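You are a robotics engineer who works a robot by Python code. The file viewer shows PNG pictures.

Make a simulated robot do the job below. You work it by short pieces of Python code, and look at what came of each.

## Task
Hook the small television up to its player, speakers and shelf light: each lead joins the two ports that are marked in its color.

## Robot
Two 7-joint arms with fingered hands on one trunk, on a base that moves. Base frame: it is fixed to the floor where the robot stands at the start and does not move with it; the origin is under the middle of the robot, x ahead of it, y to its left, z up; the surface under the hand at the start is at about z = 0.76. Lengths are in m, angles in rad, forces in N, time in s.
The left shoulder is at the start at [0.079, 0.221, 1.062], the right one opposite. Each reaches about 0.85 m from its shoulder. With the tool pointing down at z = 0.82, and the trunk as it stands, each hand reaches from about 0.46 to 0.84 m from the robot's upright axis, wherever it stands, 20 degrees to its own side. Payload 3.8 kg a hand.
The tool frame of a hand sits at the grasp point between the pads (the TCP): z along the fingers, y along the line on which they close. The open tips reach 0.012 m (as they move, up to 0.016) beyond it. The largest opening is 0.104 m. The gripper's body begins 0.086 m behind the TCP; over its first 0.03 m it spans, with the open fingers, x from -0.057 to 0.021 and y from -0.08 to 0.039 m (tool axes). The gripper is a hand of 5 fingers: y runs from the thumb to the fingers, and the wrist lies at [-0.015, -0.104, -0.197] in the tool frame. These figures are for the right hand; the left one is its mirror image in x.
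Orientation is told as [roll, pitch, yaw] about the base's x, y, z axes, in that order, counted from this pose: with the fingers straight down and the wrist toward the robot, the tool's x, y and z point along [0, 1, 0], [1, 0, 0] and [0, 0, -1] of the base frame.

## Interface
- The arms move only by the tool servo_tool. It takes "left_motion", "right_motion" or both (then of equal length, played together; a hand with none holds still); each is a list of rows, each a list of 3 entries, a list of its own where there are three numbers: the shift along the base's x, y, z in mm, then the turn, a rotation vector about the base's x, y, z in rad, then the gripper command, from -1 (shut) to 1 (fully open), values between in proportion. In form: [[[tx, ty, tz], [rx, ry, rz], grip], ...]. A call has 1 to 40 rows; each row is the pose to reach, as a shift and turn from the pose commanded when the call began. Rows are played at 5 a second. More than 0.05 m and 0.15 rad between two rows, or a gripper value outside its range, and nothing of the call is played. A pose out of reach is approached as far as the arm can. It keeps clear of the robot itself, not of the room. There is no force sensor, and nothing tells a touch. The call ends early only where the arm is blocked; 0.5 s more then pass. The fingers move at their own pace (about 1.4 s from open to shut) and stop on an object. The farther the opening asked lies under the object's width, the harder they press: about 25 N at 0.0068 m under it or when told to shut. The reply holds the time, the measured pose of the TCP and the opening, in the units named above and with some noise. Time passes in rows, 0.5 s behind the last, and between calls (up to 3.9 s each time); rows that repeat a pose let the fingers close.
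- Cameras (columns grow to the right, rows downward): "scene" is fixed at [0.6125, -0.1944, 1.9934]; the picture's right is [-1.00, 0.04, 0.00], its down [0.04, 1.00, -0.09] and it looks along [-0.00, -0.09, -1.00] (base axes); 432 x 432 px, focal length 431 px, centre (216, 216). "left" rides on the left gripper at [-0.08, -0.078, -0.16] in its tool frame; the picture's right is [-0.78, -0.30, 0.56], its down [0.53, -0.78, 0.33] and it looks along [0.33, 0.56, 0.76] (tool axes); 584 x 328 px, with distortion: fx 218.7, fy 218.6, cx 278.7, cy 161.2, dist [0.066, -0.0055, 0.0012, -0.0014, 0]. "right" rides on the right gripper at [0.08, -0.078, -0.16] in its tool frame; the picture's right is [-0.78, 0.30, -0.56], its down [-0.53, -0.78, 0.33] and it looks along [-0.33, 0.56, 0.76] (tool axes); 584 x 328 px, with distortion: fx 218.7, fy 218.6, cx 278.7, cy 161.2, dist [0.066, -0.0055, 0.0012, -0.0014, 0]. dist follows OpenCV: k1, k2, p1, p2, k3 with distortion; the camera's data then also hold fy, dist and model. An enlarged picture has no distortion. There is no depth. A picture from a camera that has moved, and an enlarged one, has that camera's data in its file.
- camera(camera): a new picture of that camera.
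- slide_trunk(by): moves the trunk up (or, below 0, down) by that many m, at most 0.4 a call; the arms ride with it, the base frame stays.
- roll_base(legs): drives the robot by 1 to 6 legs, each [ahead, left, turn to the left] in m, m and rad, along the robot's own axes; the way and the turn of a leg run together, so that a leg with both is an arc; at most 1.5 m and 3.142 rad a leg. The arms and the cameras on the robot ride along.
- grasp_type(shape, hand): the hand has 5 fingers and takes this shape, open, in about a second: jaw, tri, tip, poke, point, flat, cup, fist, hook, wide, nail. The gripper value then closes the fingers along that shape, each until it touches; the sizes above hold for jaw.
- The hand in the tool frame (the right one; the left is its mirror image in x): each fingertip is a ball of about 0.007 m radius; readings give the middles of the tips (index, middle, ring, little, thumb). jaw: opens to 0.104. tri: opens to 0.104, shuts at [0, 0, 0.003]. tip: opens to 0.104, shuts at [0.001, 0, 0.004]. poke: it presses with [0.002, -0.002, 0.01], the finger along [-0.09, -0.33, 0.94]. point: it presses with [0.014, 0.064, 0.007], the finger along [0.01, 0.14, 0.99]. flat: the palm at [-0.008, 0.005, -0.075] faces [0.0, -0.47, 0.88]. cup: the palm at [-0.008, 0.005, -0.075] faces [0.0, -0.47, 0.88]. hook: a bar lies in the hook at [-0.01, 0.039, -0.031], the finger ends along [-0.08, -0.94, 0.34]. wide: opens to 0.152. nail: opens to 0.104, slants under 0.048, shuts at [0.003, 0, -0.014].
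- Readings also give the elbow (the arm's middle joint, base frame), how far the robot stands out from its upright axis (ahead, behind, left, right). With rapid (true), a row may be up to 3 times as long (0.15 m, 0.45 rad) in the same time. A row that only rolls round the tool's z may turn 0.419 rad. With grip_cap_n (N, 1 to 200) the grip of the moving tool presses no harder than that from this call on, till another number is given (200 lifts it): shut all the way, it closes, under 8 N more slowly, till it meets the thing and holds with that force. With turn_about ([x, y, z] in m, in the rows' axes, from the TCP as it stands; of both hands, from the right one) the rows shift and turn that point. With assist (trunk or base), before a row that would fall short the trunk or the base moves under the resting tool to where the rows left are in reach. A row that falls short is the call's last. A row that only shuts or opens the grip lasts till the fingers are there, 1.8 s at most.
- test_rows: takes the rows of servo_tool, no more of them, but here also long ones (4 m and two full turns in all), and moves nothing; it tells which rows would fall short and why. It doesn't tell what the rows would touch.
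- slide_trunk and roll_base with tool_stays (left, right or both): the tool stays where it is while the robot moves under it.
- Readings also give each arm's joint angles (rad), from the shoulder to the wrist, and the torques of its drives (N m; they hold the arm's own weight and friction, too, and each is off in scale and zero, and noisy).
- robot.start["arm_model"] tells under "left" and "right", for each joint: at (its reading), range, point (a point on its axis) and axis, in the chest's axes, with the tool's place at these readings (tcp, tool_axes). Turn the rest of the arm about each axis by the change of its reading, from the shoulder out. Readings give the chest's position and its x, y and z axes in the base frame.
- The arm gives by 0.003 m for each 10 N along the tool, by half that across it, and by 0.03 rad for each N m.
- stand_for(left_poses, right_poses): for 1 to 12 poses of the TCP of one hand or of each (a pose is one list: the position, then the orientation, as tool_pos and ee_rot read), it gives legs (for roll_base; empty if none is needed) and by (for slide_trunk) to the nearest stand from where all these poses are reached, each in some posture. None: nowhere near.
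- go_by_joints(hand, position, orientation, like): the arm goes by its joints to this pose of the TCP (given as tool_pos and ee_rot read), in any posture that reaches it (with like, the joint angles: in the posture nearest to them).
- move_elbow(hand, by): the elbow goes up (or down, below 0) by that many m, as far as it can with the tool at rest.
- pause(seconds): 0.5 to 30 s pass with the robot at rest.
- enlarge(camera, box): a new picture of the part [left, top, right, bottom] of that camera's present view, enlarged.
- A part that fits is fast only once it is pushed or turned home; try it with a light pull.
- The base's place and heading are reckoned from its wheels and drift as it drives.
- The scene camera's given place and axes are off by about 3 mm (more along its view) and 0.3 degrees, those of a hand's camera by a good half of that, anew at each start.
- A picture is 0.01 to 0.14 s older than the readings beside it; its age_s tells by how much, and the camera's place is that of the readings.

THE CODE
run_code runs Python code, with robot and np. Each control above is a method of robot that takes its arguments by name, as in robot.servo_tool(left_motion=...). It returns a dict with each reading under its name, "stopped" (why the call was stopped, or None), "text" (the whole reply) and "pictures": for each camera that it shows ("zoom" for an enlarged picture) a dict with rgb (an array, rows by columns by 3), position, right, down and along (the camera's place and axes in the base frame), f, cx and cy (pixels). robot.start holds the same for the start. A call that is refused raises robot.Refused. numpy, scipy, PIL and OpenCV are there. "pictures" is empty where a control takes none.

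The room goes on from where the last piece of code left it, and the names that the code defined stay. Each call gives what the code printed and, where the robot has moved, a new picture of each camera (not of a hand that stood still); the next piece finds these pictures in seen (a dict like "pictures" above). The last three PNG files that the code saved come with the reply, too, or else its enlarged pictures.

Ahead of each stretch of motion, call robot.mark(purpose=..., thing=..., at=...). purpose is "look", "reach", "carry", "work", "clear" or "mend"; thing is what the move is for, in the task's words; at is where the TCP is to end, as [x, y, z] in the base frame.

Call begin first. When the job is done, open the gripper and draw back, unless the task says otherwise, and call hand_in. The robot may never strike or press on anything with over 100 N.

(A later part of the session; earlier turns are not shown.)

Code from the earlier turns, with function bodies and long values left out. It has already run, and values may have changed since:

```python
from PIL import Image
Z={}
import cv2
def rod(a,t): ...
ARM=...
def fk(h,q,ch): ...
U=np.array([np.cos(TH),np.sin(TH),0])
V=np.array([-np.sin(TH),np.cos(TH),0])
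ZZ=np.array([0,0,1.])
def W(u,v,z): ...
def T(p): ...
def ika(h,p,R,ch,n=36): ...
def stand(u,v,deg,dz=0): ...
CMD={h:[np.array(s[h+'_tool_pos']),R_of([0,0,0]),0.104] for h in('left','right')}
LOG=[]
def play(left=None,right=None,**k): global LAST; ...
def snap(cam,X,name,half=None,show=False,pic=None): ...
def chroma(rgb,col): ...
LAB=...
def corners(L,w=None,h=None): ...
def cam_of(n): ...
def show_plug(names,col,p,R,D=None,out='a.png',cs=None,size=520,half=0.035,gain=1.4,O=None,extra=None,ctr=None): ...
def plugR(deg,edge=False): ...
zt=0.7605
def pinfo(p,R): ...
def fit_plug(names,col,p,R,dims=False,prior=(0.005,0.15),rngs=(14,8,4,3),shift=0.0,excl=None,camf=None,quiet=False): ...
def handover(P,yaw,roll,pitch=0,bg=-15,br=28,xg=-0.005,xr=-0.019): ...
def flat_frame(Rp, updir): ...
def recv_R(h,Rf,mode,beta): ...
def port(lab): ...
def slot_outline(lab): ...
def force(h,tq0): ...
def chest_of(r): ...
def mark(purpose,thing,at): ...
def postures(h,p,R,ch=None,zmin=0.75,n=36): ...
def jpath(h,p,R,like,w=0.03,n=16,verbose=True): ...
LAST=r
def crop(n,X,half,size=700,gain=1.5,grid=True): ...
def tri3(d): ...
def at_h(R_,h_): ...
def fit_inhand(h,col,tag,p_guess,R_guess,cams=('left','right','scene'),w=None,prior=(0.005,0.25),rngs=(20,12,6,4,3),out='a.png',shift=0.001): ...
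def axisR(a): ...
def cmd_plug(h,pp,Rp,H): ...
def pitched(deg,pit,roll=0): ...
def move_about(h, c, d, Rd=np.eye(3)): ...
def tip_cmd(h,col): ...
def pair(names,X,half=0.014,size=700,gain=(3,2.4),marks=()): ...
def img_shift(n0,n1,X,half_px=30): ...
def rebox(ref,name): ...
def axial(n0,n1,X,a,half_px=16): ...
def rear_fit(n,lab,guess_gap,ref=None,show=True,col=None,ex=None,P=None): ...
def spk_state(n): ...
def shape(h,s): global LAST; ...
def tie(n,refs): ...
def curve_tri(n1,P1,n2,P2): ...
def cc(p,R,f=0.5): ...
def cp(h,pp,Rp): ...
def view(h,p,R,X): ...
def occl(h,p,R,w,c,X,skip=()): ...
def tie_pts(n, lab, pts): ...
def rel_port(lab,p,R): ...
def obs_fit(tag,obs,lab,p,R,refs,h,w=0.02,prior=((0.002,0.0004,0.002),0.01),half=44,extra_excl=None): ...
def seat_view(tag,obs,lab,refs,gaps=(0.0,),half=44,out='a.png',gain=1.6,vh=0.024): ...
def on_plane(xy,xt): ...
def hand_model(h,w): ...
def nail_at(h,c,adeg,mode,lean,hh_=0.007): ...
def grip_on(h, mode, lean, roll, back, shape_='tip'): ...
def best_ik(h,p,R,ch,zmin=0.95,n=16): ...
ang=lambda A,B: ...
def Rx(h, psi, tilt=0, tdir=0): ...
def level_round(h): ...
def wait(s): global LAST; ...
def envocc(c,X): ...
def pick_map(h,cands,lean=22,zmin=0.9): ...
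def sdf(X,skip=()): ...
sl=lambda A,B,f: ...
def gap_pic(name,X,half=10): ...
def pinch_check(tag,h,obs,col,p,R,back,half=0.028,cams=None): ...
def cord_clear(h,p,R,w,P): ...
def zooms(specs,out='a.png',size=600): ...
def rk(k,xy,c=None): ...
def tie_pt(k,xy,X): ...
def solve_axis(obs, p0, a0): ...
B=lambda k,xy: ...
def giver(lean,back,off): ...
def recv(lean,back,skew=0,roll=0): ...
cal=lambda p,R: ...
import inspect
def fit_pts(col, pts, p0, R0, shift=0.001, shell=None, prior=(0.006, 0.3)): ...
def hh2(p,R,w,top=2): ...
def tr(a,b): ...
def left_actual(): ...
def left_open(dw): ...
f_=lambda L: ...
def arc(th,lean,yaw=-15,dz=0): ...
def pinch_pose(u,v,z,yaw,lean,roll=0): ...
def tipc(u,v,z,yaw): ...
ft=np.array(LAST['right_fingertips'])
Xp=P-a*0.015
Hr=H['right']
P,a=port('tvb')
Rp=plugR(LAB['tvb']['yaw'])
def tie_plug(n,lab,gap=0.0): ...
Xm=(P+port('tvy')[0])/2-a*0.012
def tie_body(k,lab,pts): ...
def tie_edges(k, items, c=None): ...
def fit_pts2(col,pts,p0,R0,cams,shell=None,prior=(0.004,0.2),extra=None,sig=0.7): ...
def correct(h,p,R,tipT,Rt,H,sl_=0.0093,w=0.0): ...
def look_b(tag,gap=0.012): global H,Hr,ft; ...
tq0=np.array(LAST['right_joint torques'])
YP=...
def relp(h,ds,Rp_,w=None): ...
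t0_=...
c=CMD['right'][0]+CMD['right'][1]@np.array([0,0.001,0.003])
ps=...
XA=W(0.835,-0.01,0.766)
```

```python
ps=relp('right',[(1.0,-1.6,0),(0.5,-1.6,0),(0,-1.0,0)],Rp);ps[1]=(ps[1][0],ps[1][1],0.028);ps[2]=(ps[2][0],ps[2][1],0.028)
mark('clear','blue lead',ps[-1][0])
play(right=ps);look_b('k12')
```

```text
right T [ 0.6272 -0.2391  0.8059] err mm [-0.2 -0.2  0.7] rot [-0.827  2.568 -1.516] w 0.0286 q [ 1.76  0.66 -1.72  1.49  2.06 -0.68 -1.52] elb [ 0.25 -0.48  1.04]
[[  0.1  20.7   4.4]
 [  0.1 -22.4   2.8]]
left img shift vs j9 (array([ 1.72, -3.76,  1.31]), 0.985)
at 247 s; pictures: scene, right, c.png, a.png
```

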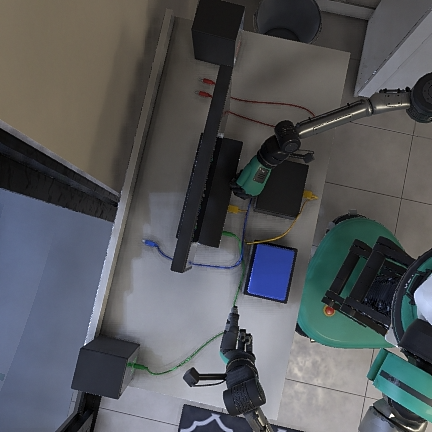

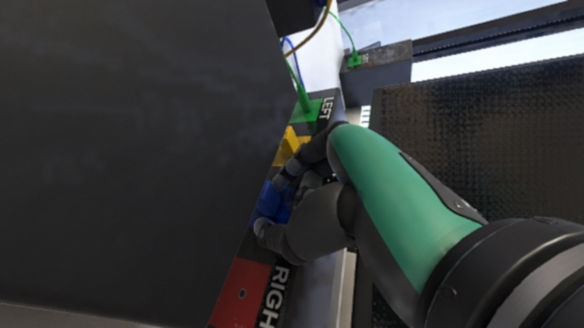

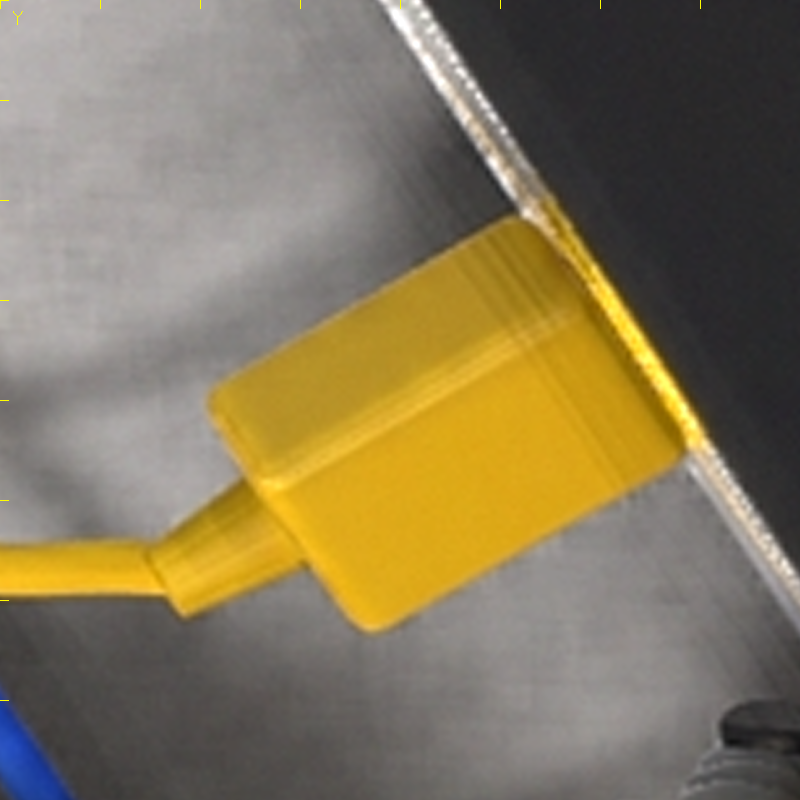

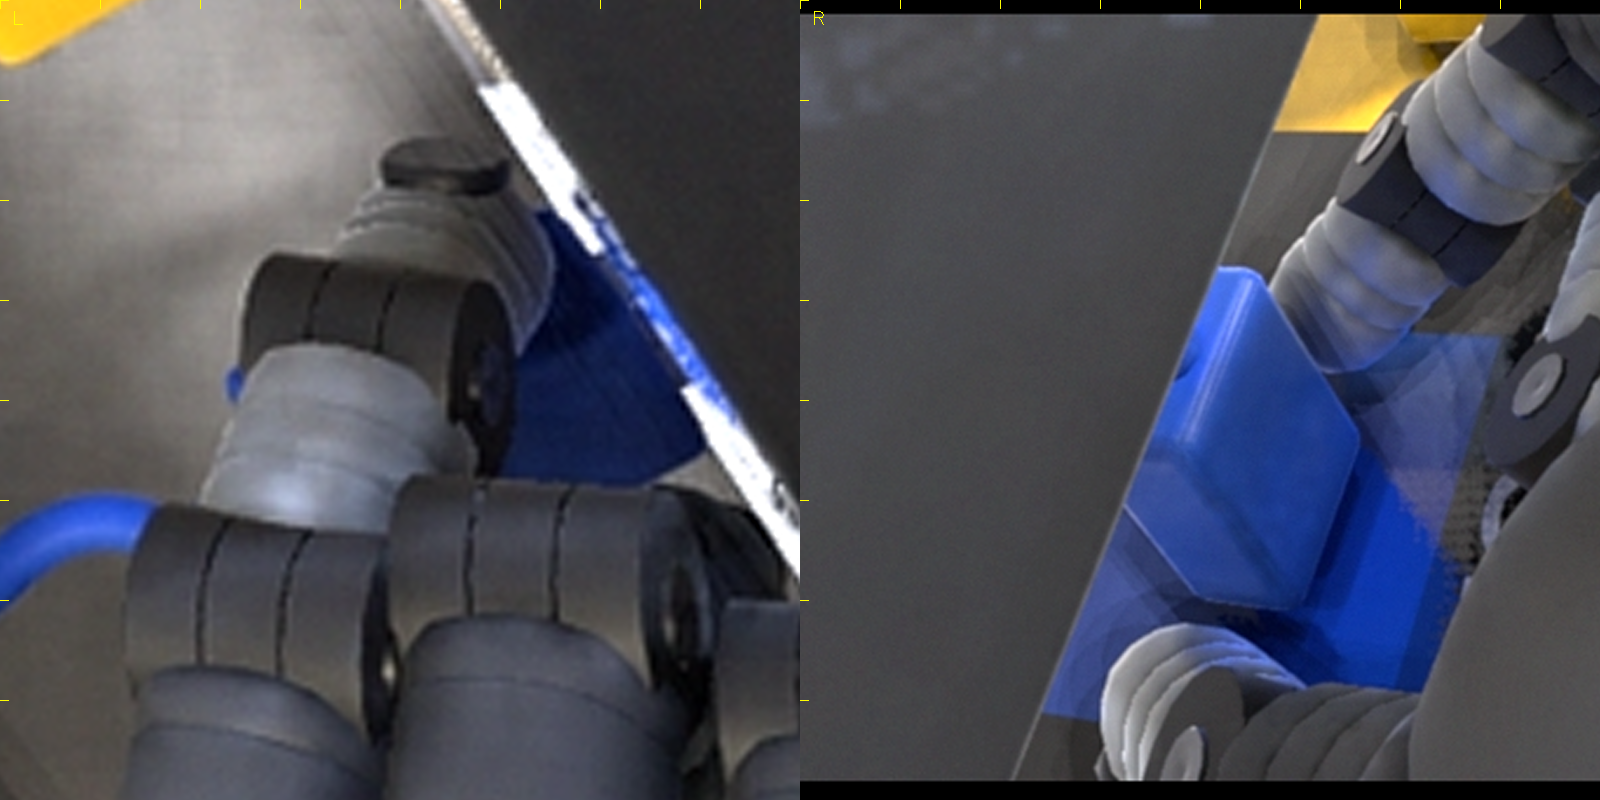

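```python
cL=tie_body('Y','tvy',[(x+42,y+19) for x,y in YP])
cR=tie_edges('R',[('tvb',3,(620,334)),('tvb',3,(698,338)),('tvb',1,(247,713)),('tvb',1,(296,720)),('tvb',0,(698,345)),('tvb',0,(600,668))])
pts={'L':[(535,211),(552,212),(580,245),(680,395),(700,430),(706,447),(680,468),(650,483),(226,380),(232,400)],'R':[(422,267),(450,269),(470,290),(520,365),(558,425),(557,450),(535,520),(505,600),(490,609),(440,604),(395,595),(360,552),(328,510)]}
pb,Rb=fit_pts2('b',pts,P-a*0.0005,Rp,{'L':cL,'R':cR},prior=(0.003,0.1))
rel_port('tvb',pb,Rb);print([np.round(1000*Rb.T@(Hr[0]+Hr[1]@ft[f]-pb),1) for f in(0,4)],pinfo(pb,Rb),np.round(Rp.T@Hr[1],2))
show_plug(['k12_l','k12_r'],'b',pb,Rb,cs={'k12_l':cL,'k12_r':cR},size=800,half=0.032,gain=1.8,ctr=Xp,extra=[(slot_outline('tvb'),(0,255,0),True),(corners(LAB['tvb']),(255,255,0),True)])
snap('scene',W(0.64,-0.2,0.8),'tvref2',half=70)
for v in(-0.06,-0.12):print(img_shift('tvref','tvref2',W(0.645,v,0.835),40))
print(img_shift('tvref','tvref2',W(0.65,-0.345,0.835),30))
```

```text
Y tie px [8.57 5.37] [-0.2 -0.4  0.3  0.6 -0.2  0.1  0.2 -0.1  0.7  0.2 -0.1 -0.6]
R tie px [ 7.99 12.97] [ 0.1 -0.   0.1 -0.1 -1.   1. ]
res [ 0.6  0.1 -0.3 -0.3 -0.8 -0.3 -0.2 -0.4  0.6 -0.8 -0.3  0.   0.8  1.8  1.6 -1.4  1.1  1.3 -0.4  0.1  1.7  1.9  1. ] sd [0.11 0.09 0.1 ] [0.7 0.6 0.4]
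tip-port mm [ 9.14  0.02 -0.04] front [-0.16  0.06 -0.01] rot deg [ 1.3  0.2 -0.2]
[array([-7.3, 17.5,  4.2]), array([ -6.7, -25.5,   6.2])] front [ 0.6371 -0.2358  0.7991] yaw -2.1 pitch -0.2 roll 1.3 [[-0.85 -0.03  0.53]
 [-0.02  1.    0.02]
 [-0.53  0.01 -0.85]]
(array([ 0.32, -0.91,  0.09]), 0.999)
(array([ 1.11, -1.36,  0.14]), 0.997)
(array([ 2.85, -0.9 ,  0.14]), 0.997)
at 247 s; pictures: a.png
```

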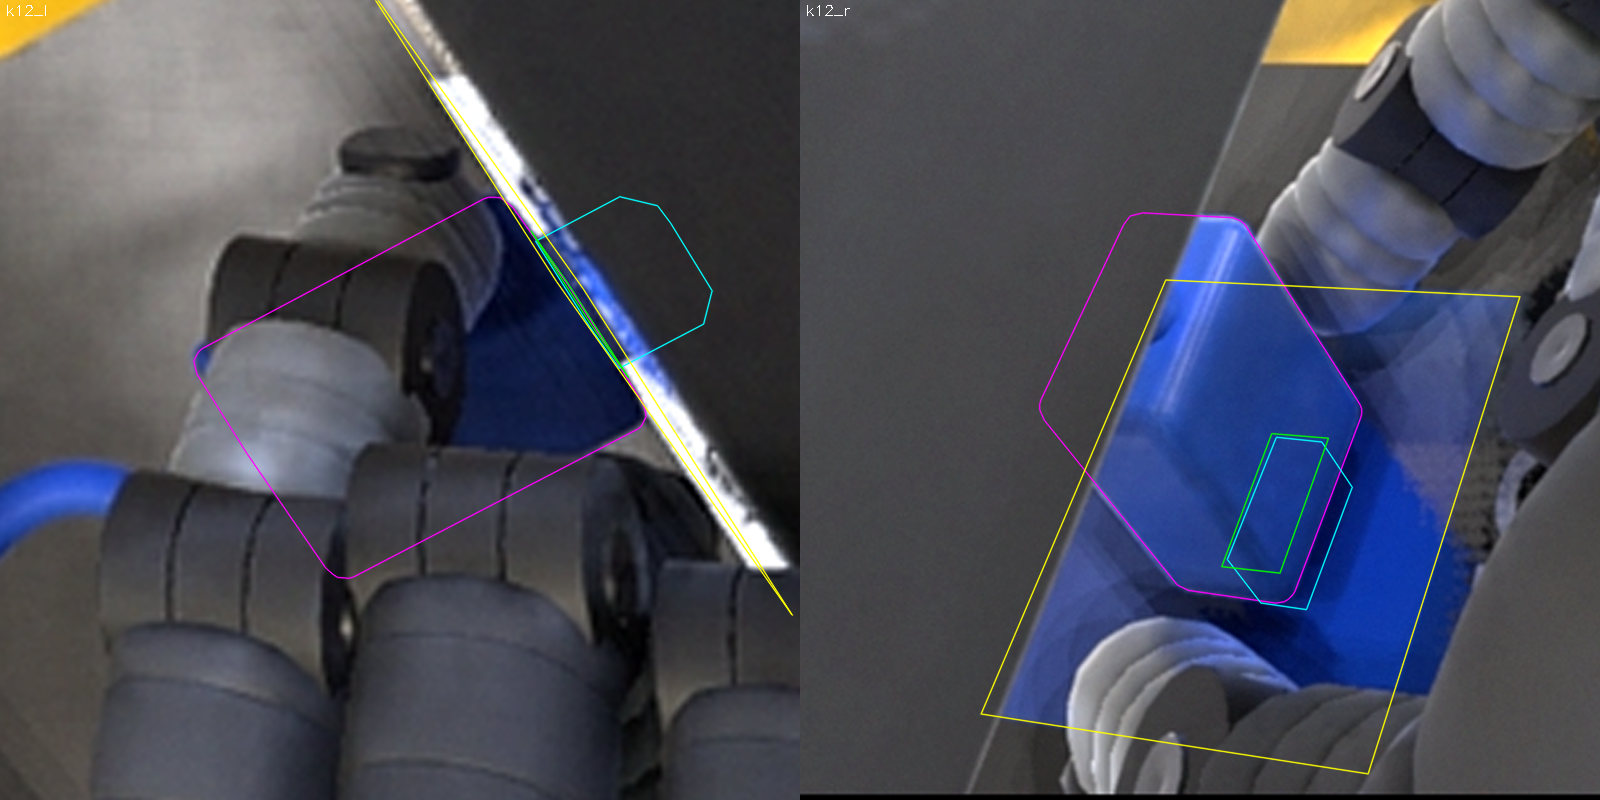

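```python
for k,d in(('tvg',0.7),('tvy',1.3),('tvb',1.9),('tvr',2.5)):
    LAB[k]['c']=LAB[k]['c']+U*d/1000-V*0.0011;LAB[k]['yaw']+=0.49
P,a=port('tvb');Rp=plugR(LAB['tvb']['yaw']);Py,ay=port('tvy')
cR=tie_edges('R',[('tvb',3,(620,334)),('tvb',3,(698,338)),('tvb',1,(247,713)),('tvb',1,(296,720)),('tvb',0,(698,345)),('tvb',0,(600,668))]);cL=tie_body('Y','tvy',[(x+42,y+19) for x,y in YP])
pb,Rb=fit_pts2('b',pts,P-a*0.0005,Rp,{'L':cL,'R':cR},prior=(0.003,0.1));rel_port('tvb',pb,Rb)
def untie(c,n,X):
    c0=cam_of(n);k=((X-c0['position'])@c0['along'])/c0['f'];return k*((c['cx']-c0['cx'])*c0['right']+(c['cy']-c0['cy'])*c0['down'])
du=untie(cR,'k12_r',pb);print(np.round(1000*T(du),1))
tips=[Rb.T@(Hr[0]+Hr[1]@ft[f]-pb-du) for f in(0,4)];print(np.round(np.array(tips)*1000,1))
d=np.array([-0.0145,0,0.0005])-(tips[0]+tips[1])/2;print(np.round(d*1000,1))
p,R,_=CMD['right'];q=p+Rb@d
mark('work','blue lead',q)
play(right=[(q,R,0.026),(q,R,0.0),(q,R,0.0)]);look_b('k13')
```

```text
R tie px [6.34 4.56] [-0.3 -0.3 -0.1 -0.5 -0.5  0.4]
Y tie px [4.13 5.23] [-0.1 -0.3  0.2  0.4 -0.3 -0.1  0.3  0.1  0.5  0.1 -0.  -0.4]
res [ 0.9  0.2 -0.7 -0.4 -0.8 -0.6 -0.6 -0.7  0.7 -0.5 -0.2  0.1  0.8  1.8  1.6 -1.1  1.4  1.7 -0.2  0.4  1.8  1.9  1. ] sd [0.11 0.09 0.1 ] [0.7 0.6 0.4]
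tip-port mm [ 8.66 -0.24  0.16] front [-0.63 -0.08  0.17] rot deg [ 1.3  0.1 -0.9]
[ 1.2 -0.4  1.2]
[[-10.   19.    2.7]
 [ -9.3 -24.1   4.8]]
[-4.8  2.5 -3.2]
right T [ 0.6232 -0.2358  0.8031] err mm [0.5 0.2 1. ] rot [-0.825  2.572 -1.513] w 0.0181 q [ 1.76  0.68 -1.73  1.52  2.05 -0.66 -1.5 ] elb [ 0.24 -0.48  1.04]
[[  2.   12.6   2.9]
 [  0.3 -15.2   1.3]]
left img shift vs j9 (array([ 1.71, -3.38,  1.14]), 0.983)
at 249 s; pictures: scene, right, c.png, a.png
```

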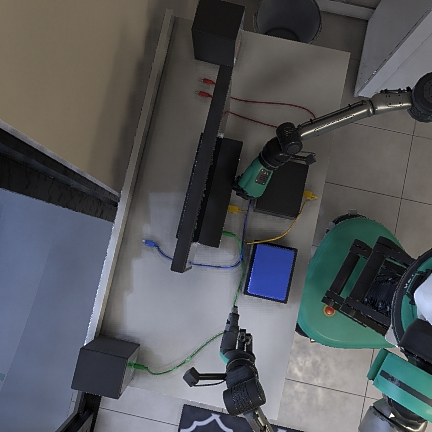

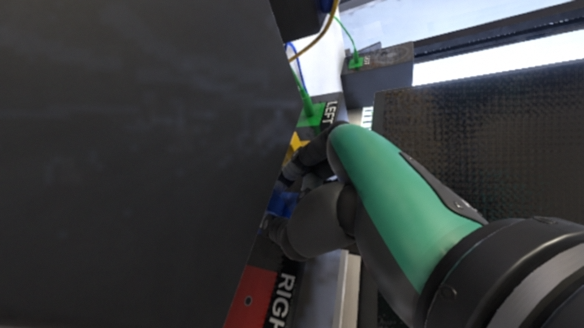

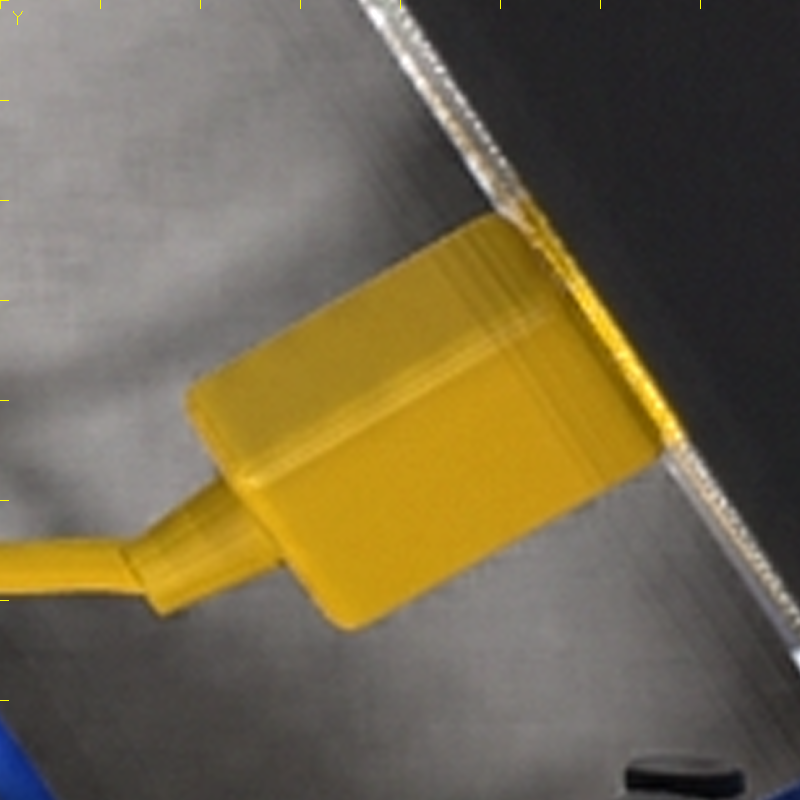

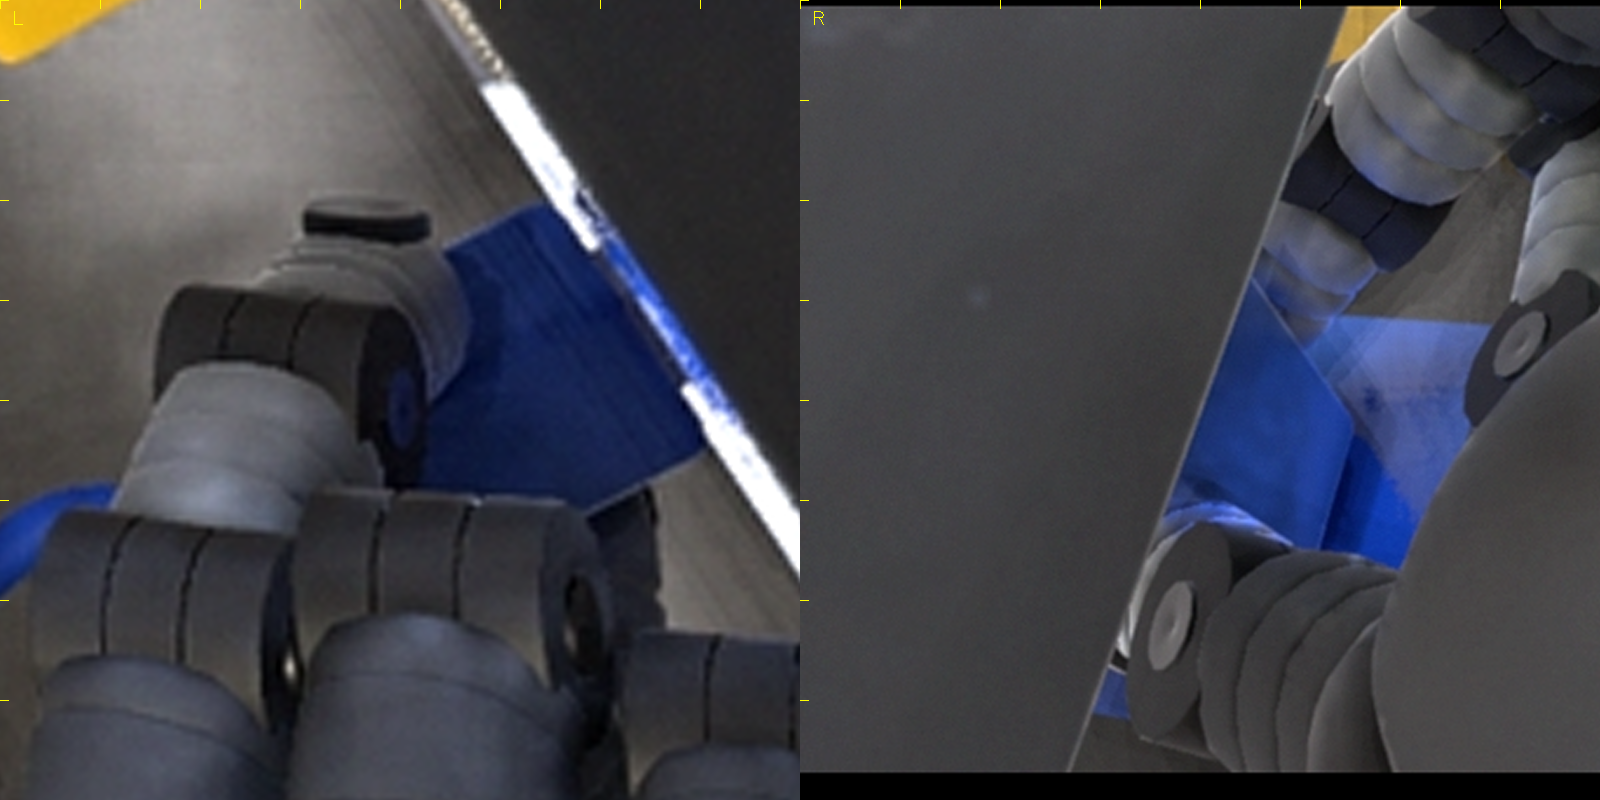

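```python
tq0=np.array(LAST['right_joint torques']);C0=[x.copy() if hasattr(x,'copy') else x for x in CMD['right']]
c=CMD['right'][0]+CMD['right'][1]@np.array([0,-0.001,0.003])
ps=[(*move_about('right',c,Rp@np.array(d)/1000,rod(ZZ,np.radians(r)))[:2],0.0) for d,r in(((3.5,-1.3,-0.4),4),((7,-2.9,-1.0),7),((9.8,-4.2,-1.5),8))]
play(right=ps);look_b('k14');print(force('right',tq0))
```

```text
right T [ 0.6254 -0.2379  0.8039] err mm [-6.9  2.9  3.3] rot [-1.195  2.425 -1.503] w 0.0175 q [ 1.7   0.63 -1.65  1.38  2.18 -0.83 -1.77] elb [ 0.25 -0.47  1.03]
[[  1.8  13.4   4.3]
 [  3.5 -14.3   1.5]]
left img shift vs j9 (array([ 0.76, -3.61,  1.48]), 0.984)
(array([16.5, -1.9, -4.3]), array([ 1.82,  1.09,  1.38, -5.33, -1.26,  2.37, -0.6 ]))
at 250 s; pictures: scene, right, c.png, a.png
```

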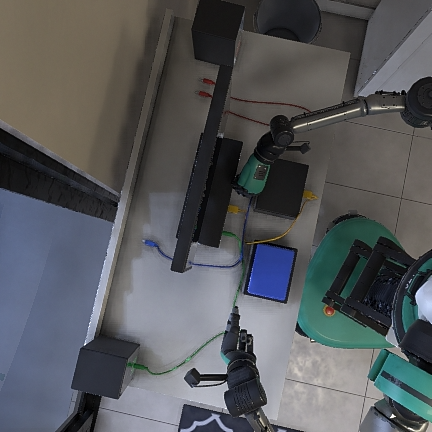

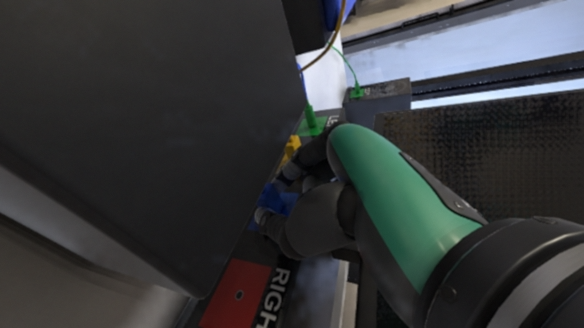

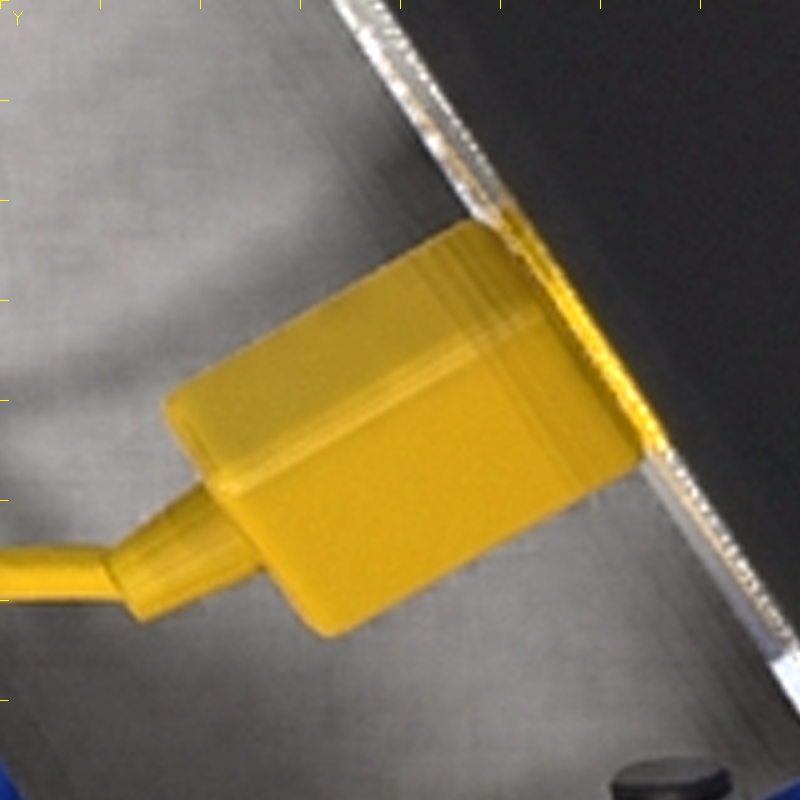

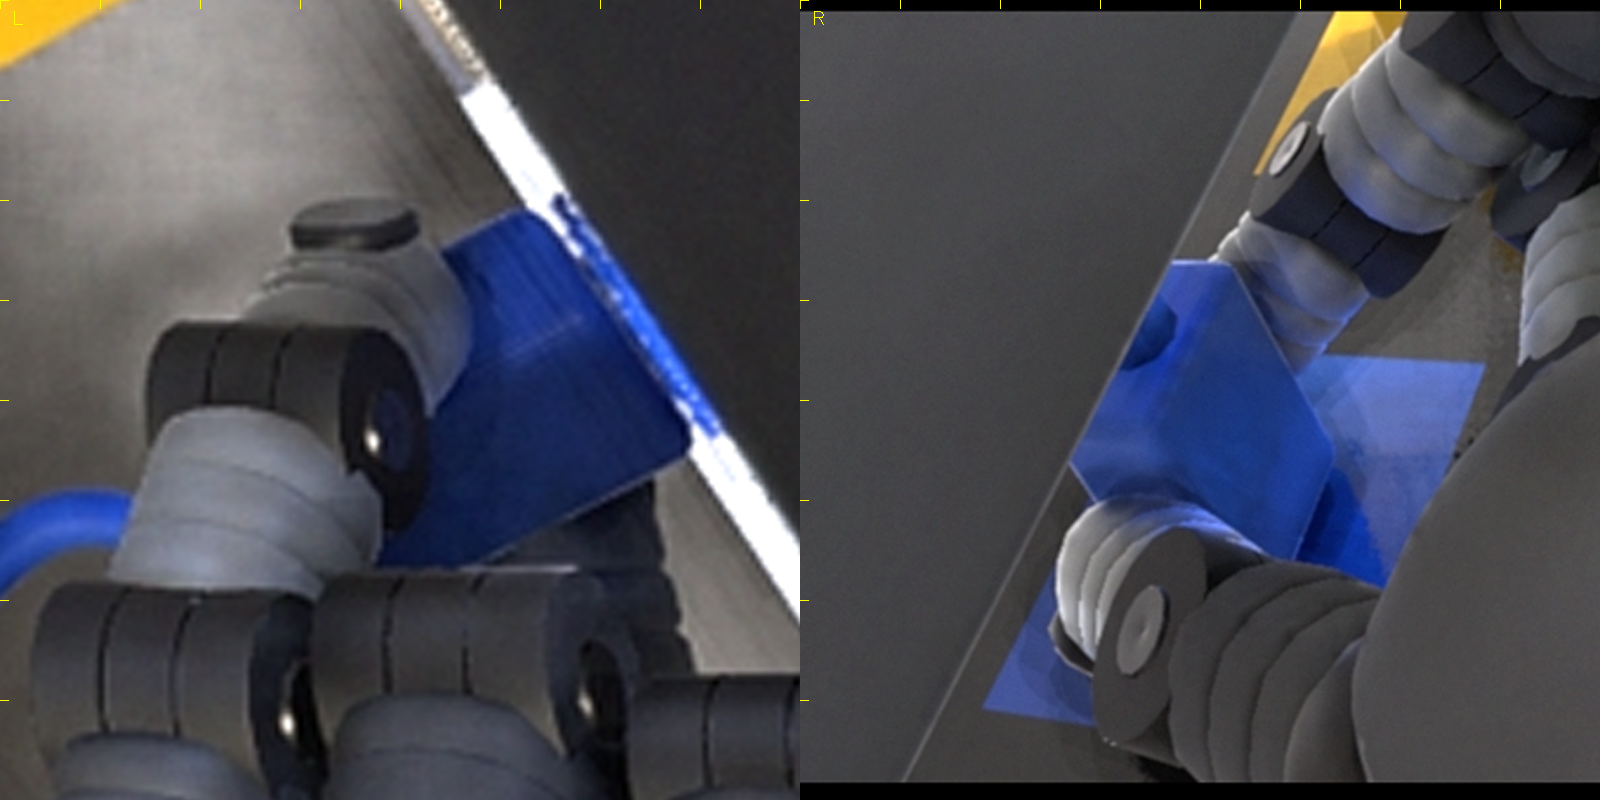

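```python
c=C0[0]+C0[1]@np.array([0,-0.001,0.003])
def about0(d,r,w):
    Q=rod(ZZ,np.radians(r));return (c+Rp@np.array(d)/1000+Q@(C0[0]-c),Q@C0[1],w)
ps=[about0((11.2,-4.6,-1.7),8,0.0),about0((11.2,-4.6,-1.7),8,0.0),about0((7,-2.9,-1.0),7,0.0),about0((3.0,-1.0,-0.4),3,0.0),about0((2.3,-0.8,-0.3),2,0.028),about0((0.5,-0.3,0),1,0.028)]
play(right=ps);look_b('k15')
```

```text
right T [ 0.623  -0.2363  0.8021] err mm [-0.2  0.1  0. ] rot [-0.879  2.547 -1.511] w 0.0288 q [ 1.75  0.67 -1.71  1.5   2.08 -0.68 -1.56] elb [ 0.25 -0.48  1.04]
[[  1.1  17.9   3. ]
 [  3.  -18.2   1.2]]
left img shift vs j9 (array([ 1.11, -0.96,  0.17]), 0.982)
at 252 s; pictures: scene, right, c.png, a.png
```

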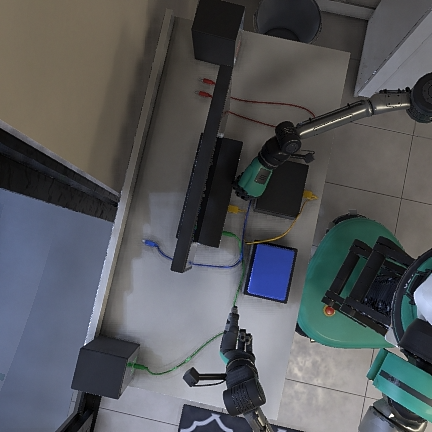

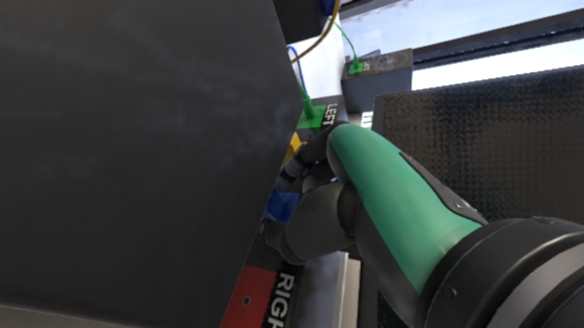

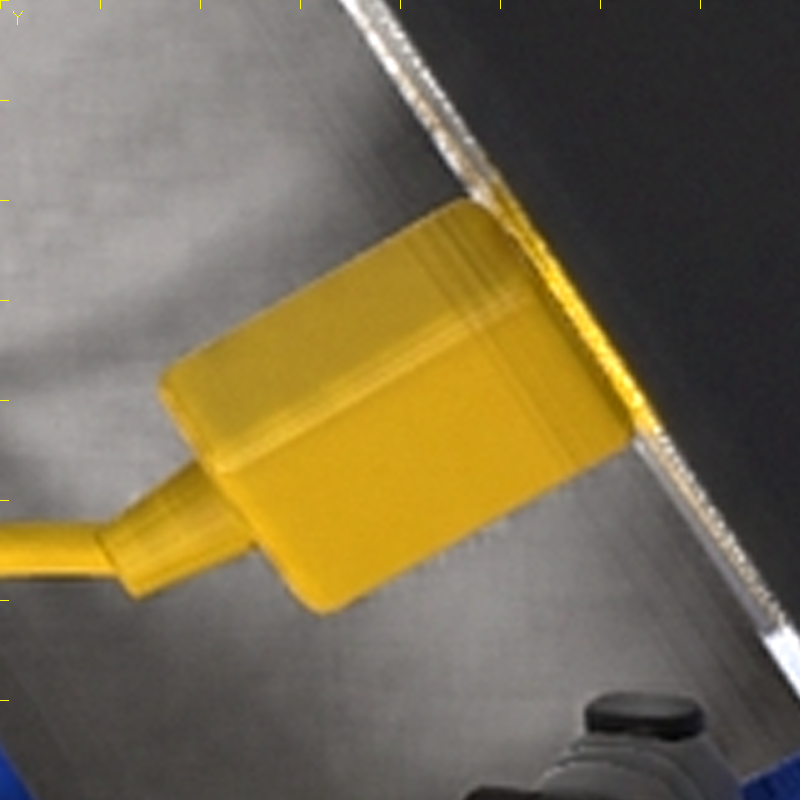

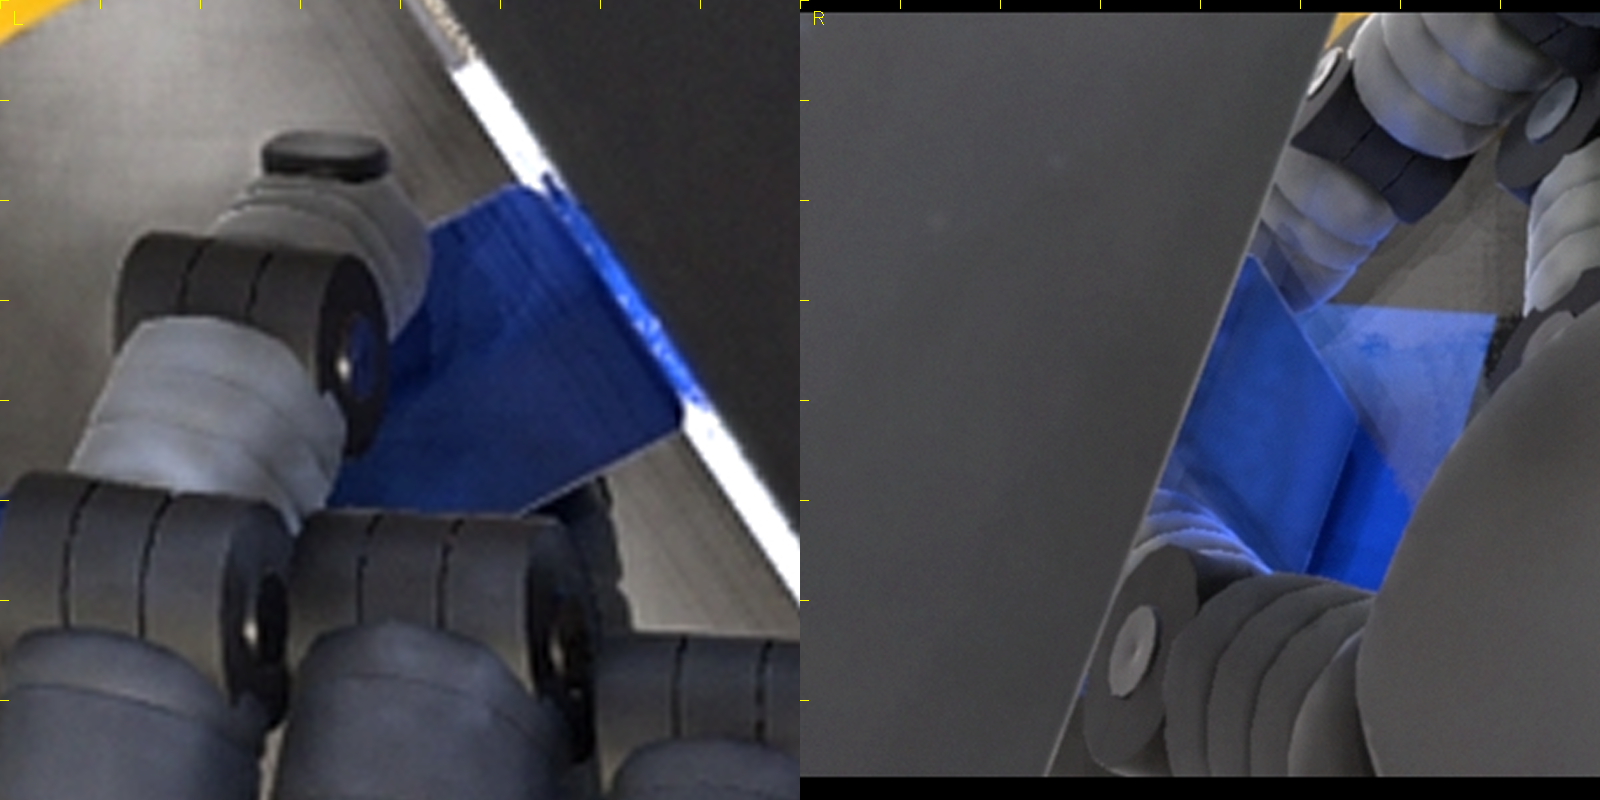

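```python
XA=W(0.842,-0.02,0.77);snap('scene',XA,'bA2_s',half=22);snap('left',XA,'bA2_l',half=27)
zooms({'S':('bA2_s',XA,0.05,1.5)},size=700,out='c.png')
c=cam_of('bA2_s');img=chroma(Z['bA2_s']['rgb'],'b');ys,xs=np.nonzero(img>0.6*img.max());
pA0=W(0.858,-0.018,zt+0.0098)
pA,RA,_=fit_plug(['bA2_s','bA2_l'],'b',pA0,plugR(-8,True),prior=((0.01,0.0003,0.01),(0.02,0.3,0.02)),shift=[0.0003,0.002],rngs=(24,14,8,4,3))
print(pinfo(pA,RA));show_plug(['bA2_s','bA2_l'],'b',pA,RA,cs=fit_plug.cs,O=fit_plug.O,size=600,half=0.04)
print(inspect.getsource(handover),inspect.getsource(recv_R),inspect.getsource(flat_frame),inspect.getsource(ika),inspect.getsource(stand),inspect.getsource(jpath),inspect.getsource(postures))
print({h:np.round(ARM[h]['rng'],2).tolist() for h in ARM})
```

```text
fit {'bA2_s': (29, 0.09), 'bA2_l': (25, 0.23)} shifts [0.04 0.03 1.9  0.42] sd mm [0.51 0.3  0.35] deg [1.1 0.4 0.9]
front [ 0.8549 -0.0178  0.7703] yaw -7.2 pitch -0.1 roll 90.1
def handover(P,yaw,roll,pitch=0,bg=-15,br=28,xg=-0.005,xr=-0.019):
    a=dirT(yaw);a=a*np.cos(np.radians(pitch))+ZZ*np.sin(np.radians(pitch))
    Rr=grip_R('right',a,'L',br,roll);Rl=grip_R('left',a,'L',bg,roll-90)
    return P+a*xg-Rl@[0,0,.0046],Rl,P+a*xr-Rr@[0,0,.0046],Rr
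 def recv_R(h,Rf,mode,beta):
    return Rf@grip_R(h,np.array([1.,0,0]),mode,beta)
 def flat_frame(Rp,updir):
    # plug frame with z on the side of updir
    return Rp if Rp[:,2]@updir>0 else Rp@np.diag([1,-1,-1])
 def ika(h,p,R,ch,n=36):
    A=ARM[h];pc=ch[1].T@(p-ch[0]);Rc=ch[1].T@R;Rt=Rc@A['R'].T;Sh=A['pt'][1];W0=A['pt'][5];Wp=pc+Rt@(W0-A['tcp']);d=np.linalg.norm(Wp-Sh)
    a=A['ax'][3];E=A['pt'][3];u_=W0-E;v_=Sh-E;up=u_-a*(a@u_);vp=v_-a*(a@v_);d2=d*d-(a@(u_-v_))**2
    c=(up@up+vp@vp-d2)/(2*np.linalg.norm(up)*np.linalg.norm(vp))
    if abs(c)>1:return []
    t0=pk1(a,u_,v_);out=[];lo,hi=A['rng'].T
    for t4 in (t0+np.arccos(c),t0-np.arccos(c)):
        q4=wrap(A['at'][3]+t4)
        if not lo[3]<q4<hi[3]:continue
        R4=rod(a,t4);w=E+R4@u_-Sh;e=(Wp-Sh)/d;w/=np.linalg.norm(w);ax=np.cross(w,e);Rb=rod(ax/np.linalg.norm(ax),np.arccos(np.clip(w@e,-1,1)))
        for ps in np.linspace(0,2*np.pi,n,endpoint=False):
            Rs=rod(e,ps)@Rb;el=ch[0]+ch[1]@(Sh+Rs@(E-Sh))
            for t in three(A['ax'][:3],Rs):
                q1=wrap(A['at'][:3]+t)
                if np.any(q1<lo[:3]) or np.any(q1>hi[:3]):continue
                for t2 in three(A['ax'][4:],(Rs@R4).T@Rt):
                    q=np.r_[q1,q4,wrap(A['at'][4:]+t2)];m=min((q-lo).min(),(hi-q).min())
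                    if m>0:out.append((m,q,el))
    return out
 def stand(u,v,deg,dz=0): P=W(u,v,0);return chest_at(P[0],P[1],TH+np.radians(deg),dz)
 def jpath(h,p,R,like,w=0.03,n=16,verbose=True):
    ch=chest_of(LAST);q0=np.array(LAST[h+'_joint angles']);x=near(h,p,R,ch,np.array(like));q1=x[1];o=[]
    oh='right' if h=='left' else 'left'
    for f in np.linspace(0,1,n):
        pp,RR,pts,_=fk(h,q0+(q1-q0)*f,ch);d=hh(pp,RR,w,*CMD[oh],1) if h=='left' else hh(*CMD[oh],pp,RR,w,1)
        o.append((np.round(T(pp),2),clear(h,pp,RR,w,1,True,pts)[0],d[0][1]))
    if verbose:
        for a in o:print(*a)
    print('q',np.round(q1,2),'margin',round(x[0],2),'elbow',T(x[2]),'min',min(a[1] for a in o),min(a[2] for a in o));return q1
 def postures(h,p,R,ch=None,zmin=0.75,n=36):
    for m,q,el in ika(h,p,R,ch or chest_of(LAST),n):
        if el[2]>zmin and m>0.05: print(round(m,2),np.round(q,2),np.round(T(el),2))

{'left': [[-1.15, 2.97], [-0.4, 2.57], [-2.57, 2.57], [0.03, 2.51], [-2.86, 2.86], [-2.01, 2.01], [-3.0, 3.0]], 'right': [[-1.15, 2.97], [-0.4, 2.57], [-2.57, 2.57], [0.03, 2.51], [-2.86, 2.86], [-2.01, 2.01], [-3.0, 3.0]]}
at 252 s; pictures: c.png, a.png
```

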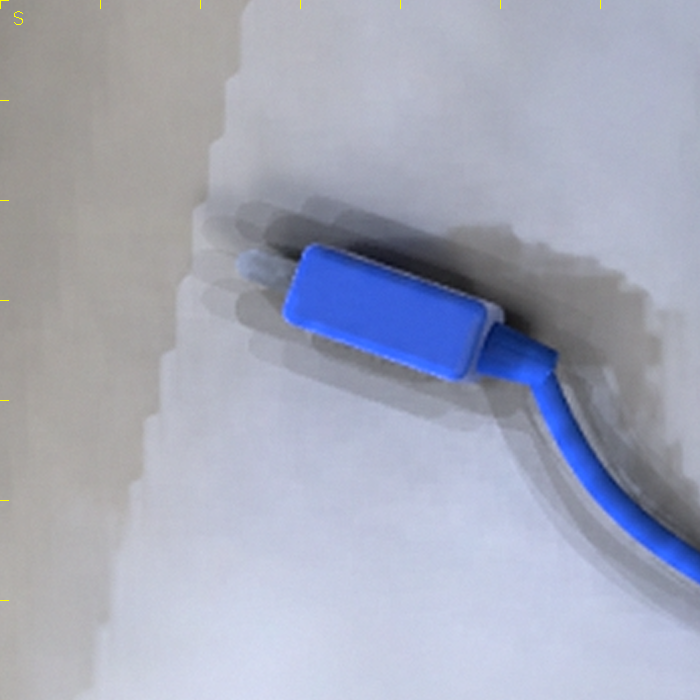

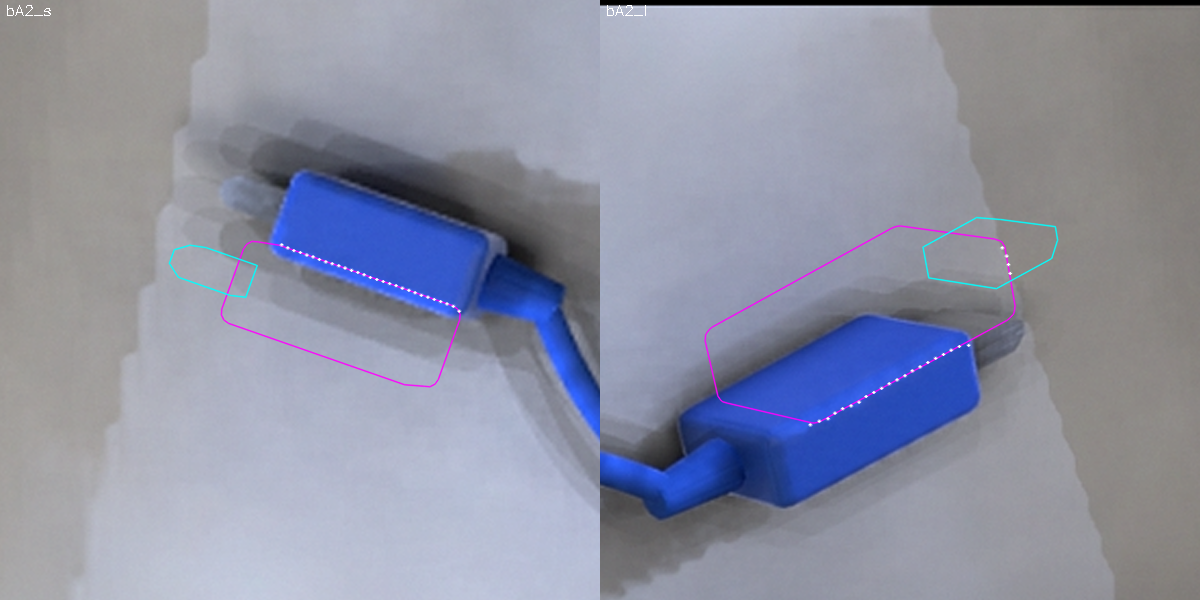

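```python
pA0=W(0.8495,-0.029,zt+0.0098)
pA,RA,_=fit_plug(['bA2_s','bA2_l'],'b',pA0,plugR(-8,True),prior=((0.01,0.0003,0.01),(0.02,0.3,0.02)),shift=[0.0003,0.002],rngs=(14,8,4,3))
print(pinfo(pA,RA));show_plug(['bA2_s','bA2_l'],'b',pA,RA,cs=fit_plug.cs,O=fit_plug.O,size=500,half=0.04,out='b.png')
ks=[k for k in Z if k[0]=='c' and k[1].isdigit()];print(ks)
for r in LOG[:8]:print(round(r['clock'],1),T(np.array(r['left_tool_pos'])),np.round(r['left_ee_rot'],2),r['left_width'],r['left_shape'])
ims=[cv2.putText(cv2.resize(np.clip(Z[k]['rgb']*1.4,0,255).astype(np.uint8),(480,300)),k,(5,20),0,0.6,(255,255,0)) for k in ks[:16]]
while len(ims)%4:ims.append(np.zeros_like(ims[0]))
Image.fromarray(np.concatenate([np.concatenate(ims[i:i+4],1) for i in range(0,len(ims),4)],0)).save('a.png')
```

```text
fit {'bA2_s': (73, 0.16), 'bA2_l': (80, 0.11)} shifts [-0.11  0.03 -1.2   1.05] sd mm [0.32 0.29 0.3 ] deg [0.2 0.2 0.6]
front [ 0.8506 -0.0279  0.7702] yaw -7.6 pitch -0.0 roll 89.9
['c0_l_spk', 'c0_l_tvg', 'c0_l_gr', 'c0_l_ye', 'c0_r_tv1', 'c0_r_tv2', 'c0_r_gr', 'c0_r_red', 'c0_s_red', 'c0_s_spk', 'c1_r_pl', 'c1_r_li', 'c1_l_ye', 'c1_l_yB', 'c1_r_tvb', 'c1_l_spk', 'c1_r_spk', 'c1_r_tvg', 'c1_r_tvr', 'c1_l_gr', 'c1_l_bl', 'c1_r_ye', 'c1_l_tips', 'c1_r_lh', 'c2_l_tips', 'c2_r_lh', 'c2_l_spk', 'c2_l_ye', 'c3_l', 'c3_r', 'c4_l', 'c4_r', 'c4_s', 'c5_l', 'c5_r', 'c5_lw', 'c5_rw', 'c6_l', 'c6_r', 'c6_l_spk', 'c6_l_yB', 'c6_l_gr', 'c7_l', 'c7_r', 'c8_l', 'c8_r', 'c8_l_tvg', 'c8_l_tvy', 'c8_l_spkR', 'c8_r_spk', 'c8_l_rh', 'c8_r_tips', 'c9_l', 'c9_r', 'c10_l', 'c10_r', 'c10_s', 'c11_lw', 'c11_l', 'c11_r', 'c11_s', 'c11_r_b', 'c11_r_g', 'c12_o', 'c12_h', 'c12_s', 'c12_lw', 'c12_r_b', 'c12_r_g', 'c12_r_s', 'c13_o', 'c13_h', 'c13_s', 'c14_o', 'c14_h', 'c14_s', 'c15_o', 'c15_s', 'c16_o', 'c17_o',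 'c18_o', 'c18_s', 'c18_r']
5.2 [0.6879 0.3108 0.8367] [ 0.  -0.  -0.3] 0.0225 tip
6.7 [0.7027 0.3105 0.7985] [ 0.49 -0.   -0.31] 0.0387 tip
8.6 [0.7206 0.3067 0.7862] [ 0.48 -0.   -0.31] 0.0381 tip
10.1 [0.7392 0.3064 0.7862] [ 0.48 -0.   -0.31] 0.0381 tip
11.7 [0.7394 0.3055 0.7874] [ 0.49 -0.   -0.31] 0.0369 tip
13.8 [0.7003 0.3193 0.8007] [-0.26 -0.   -0.36] 0.0265 tip
16.2 [0.7064 0.3224 0.7747] [-0.26 -0.   -0.36] 0.0061 tip
20.5 [0.555  0.08   0.9744] [-0.34 -0.94 -1.36] 0.0061 tip
at 252 s; pictures: b.png, a.png
```

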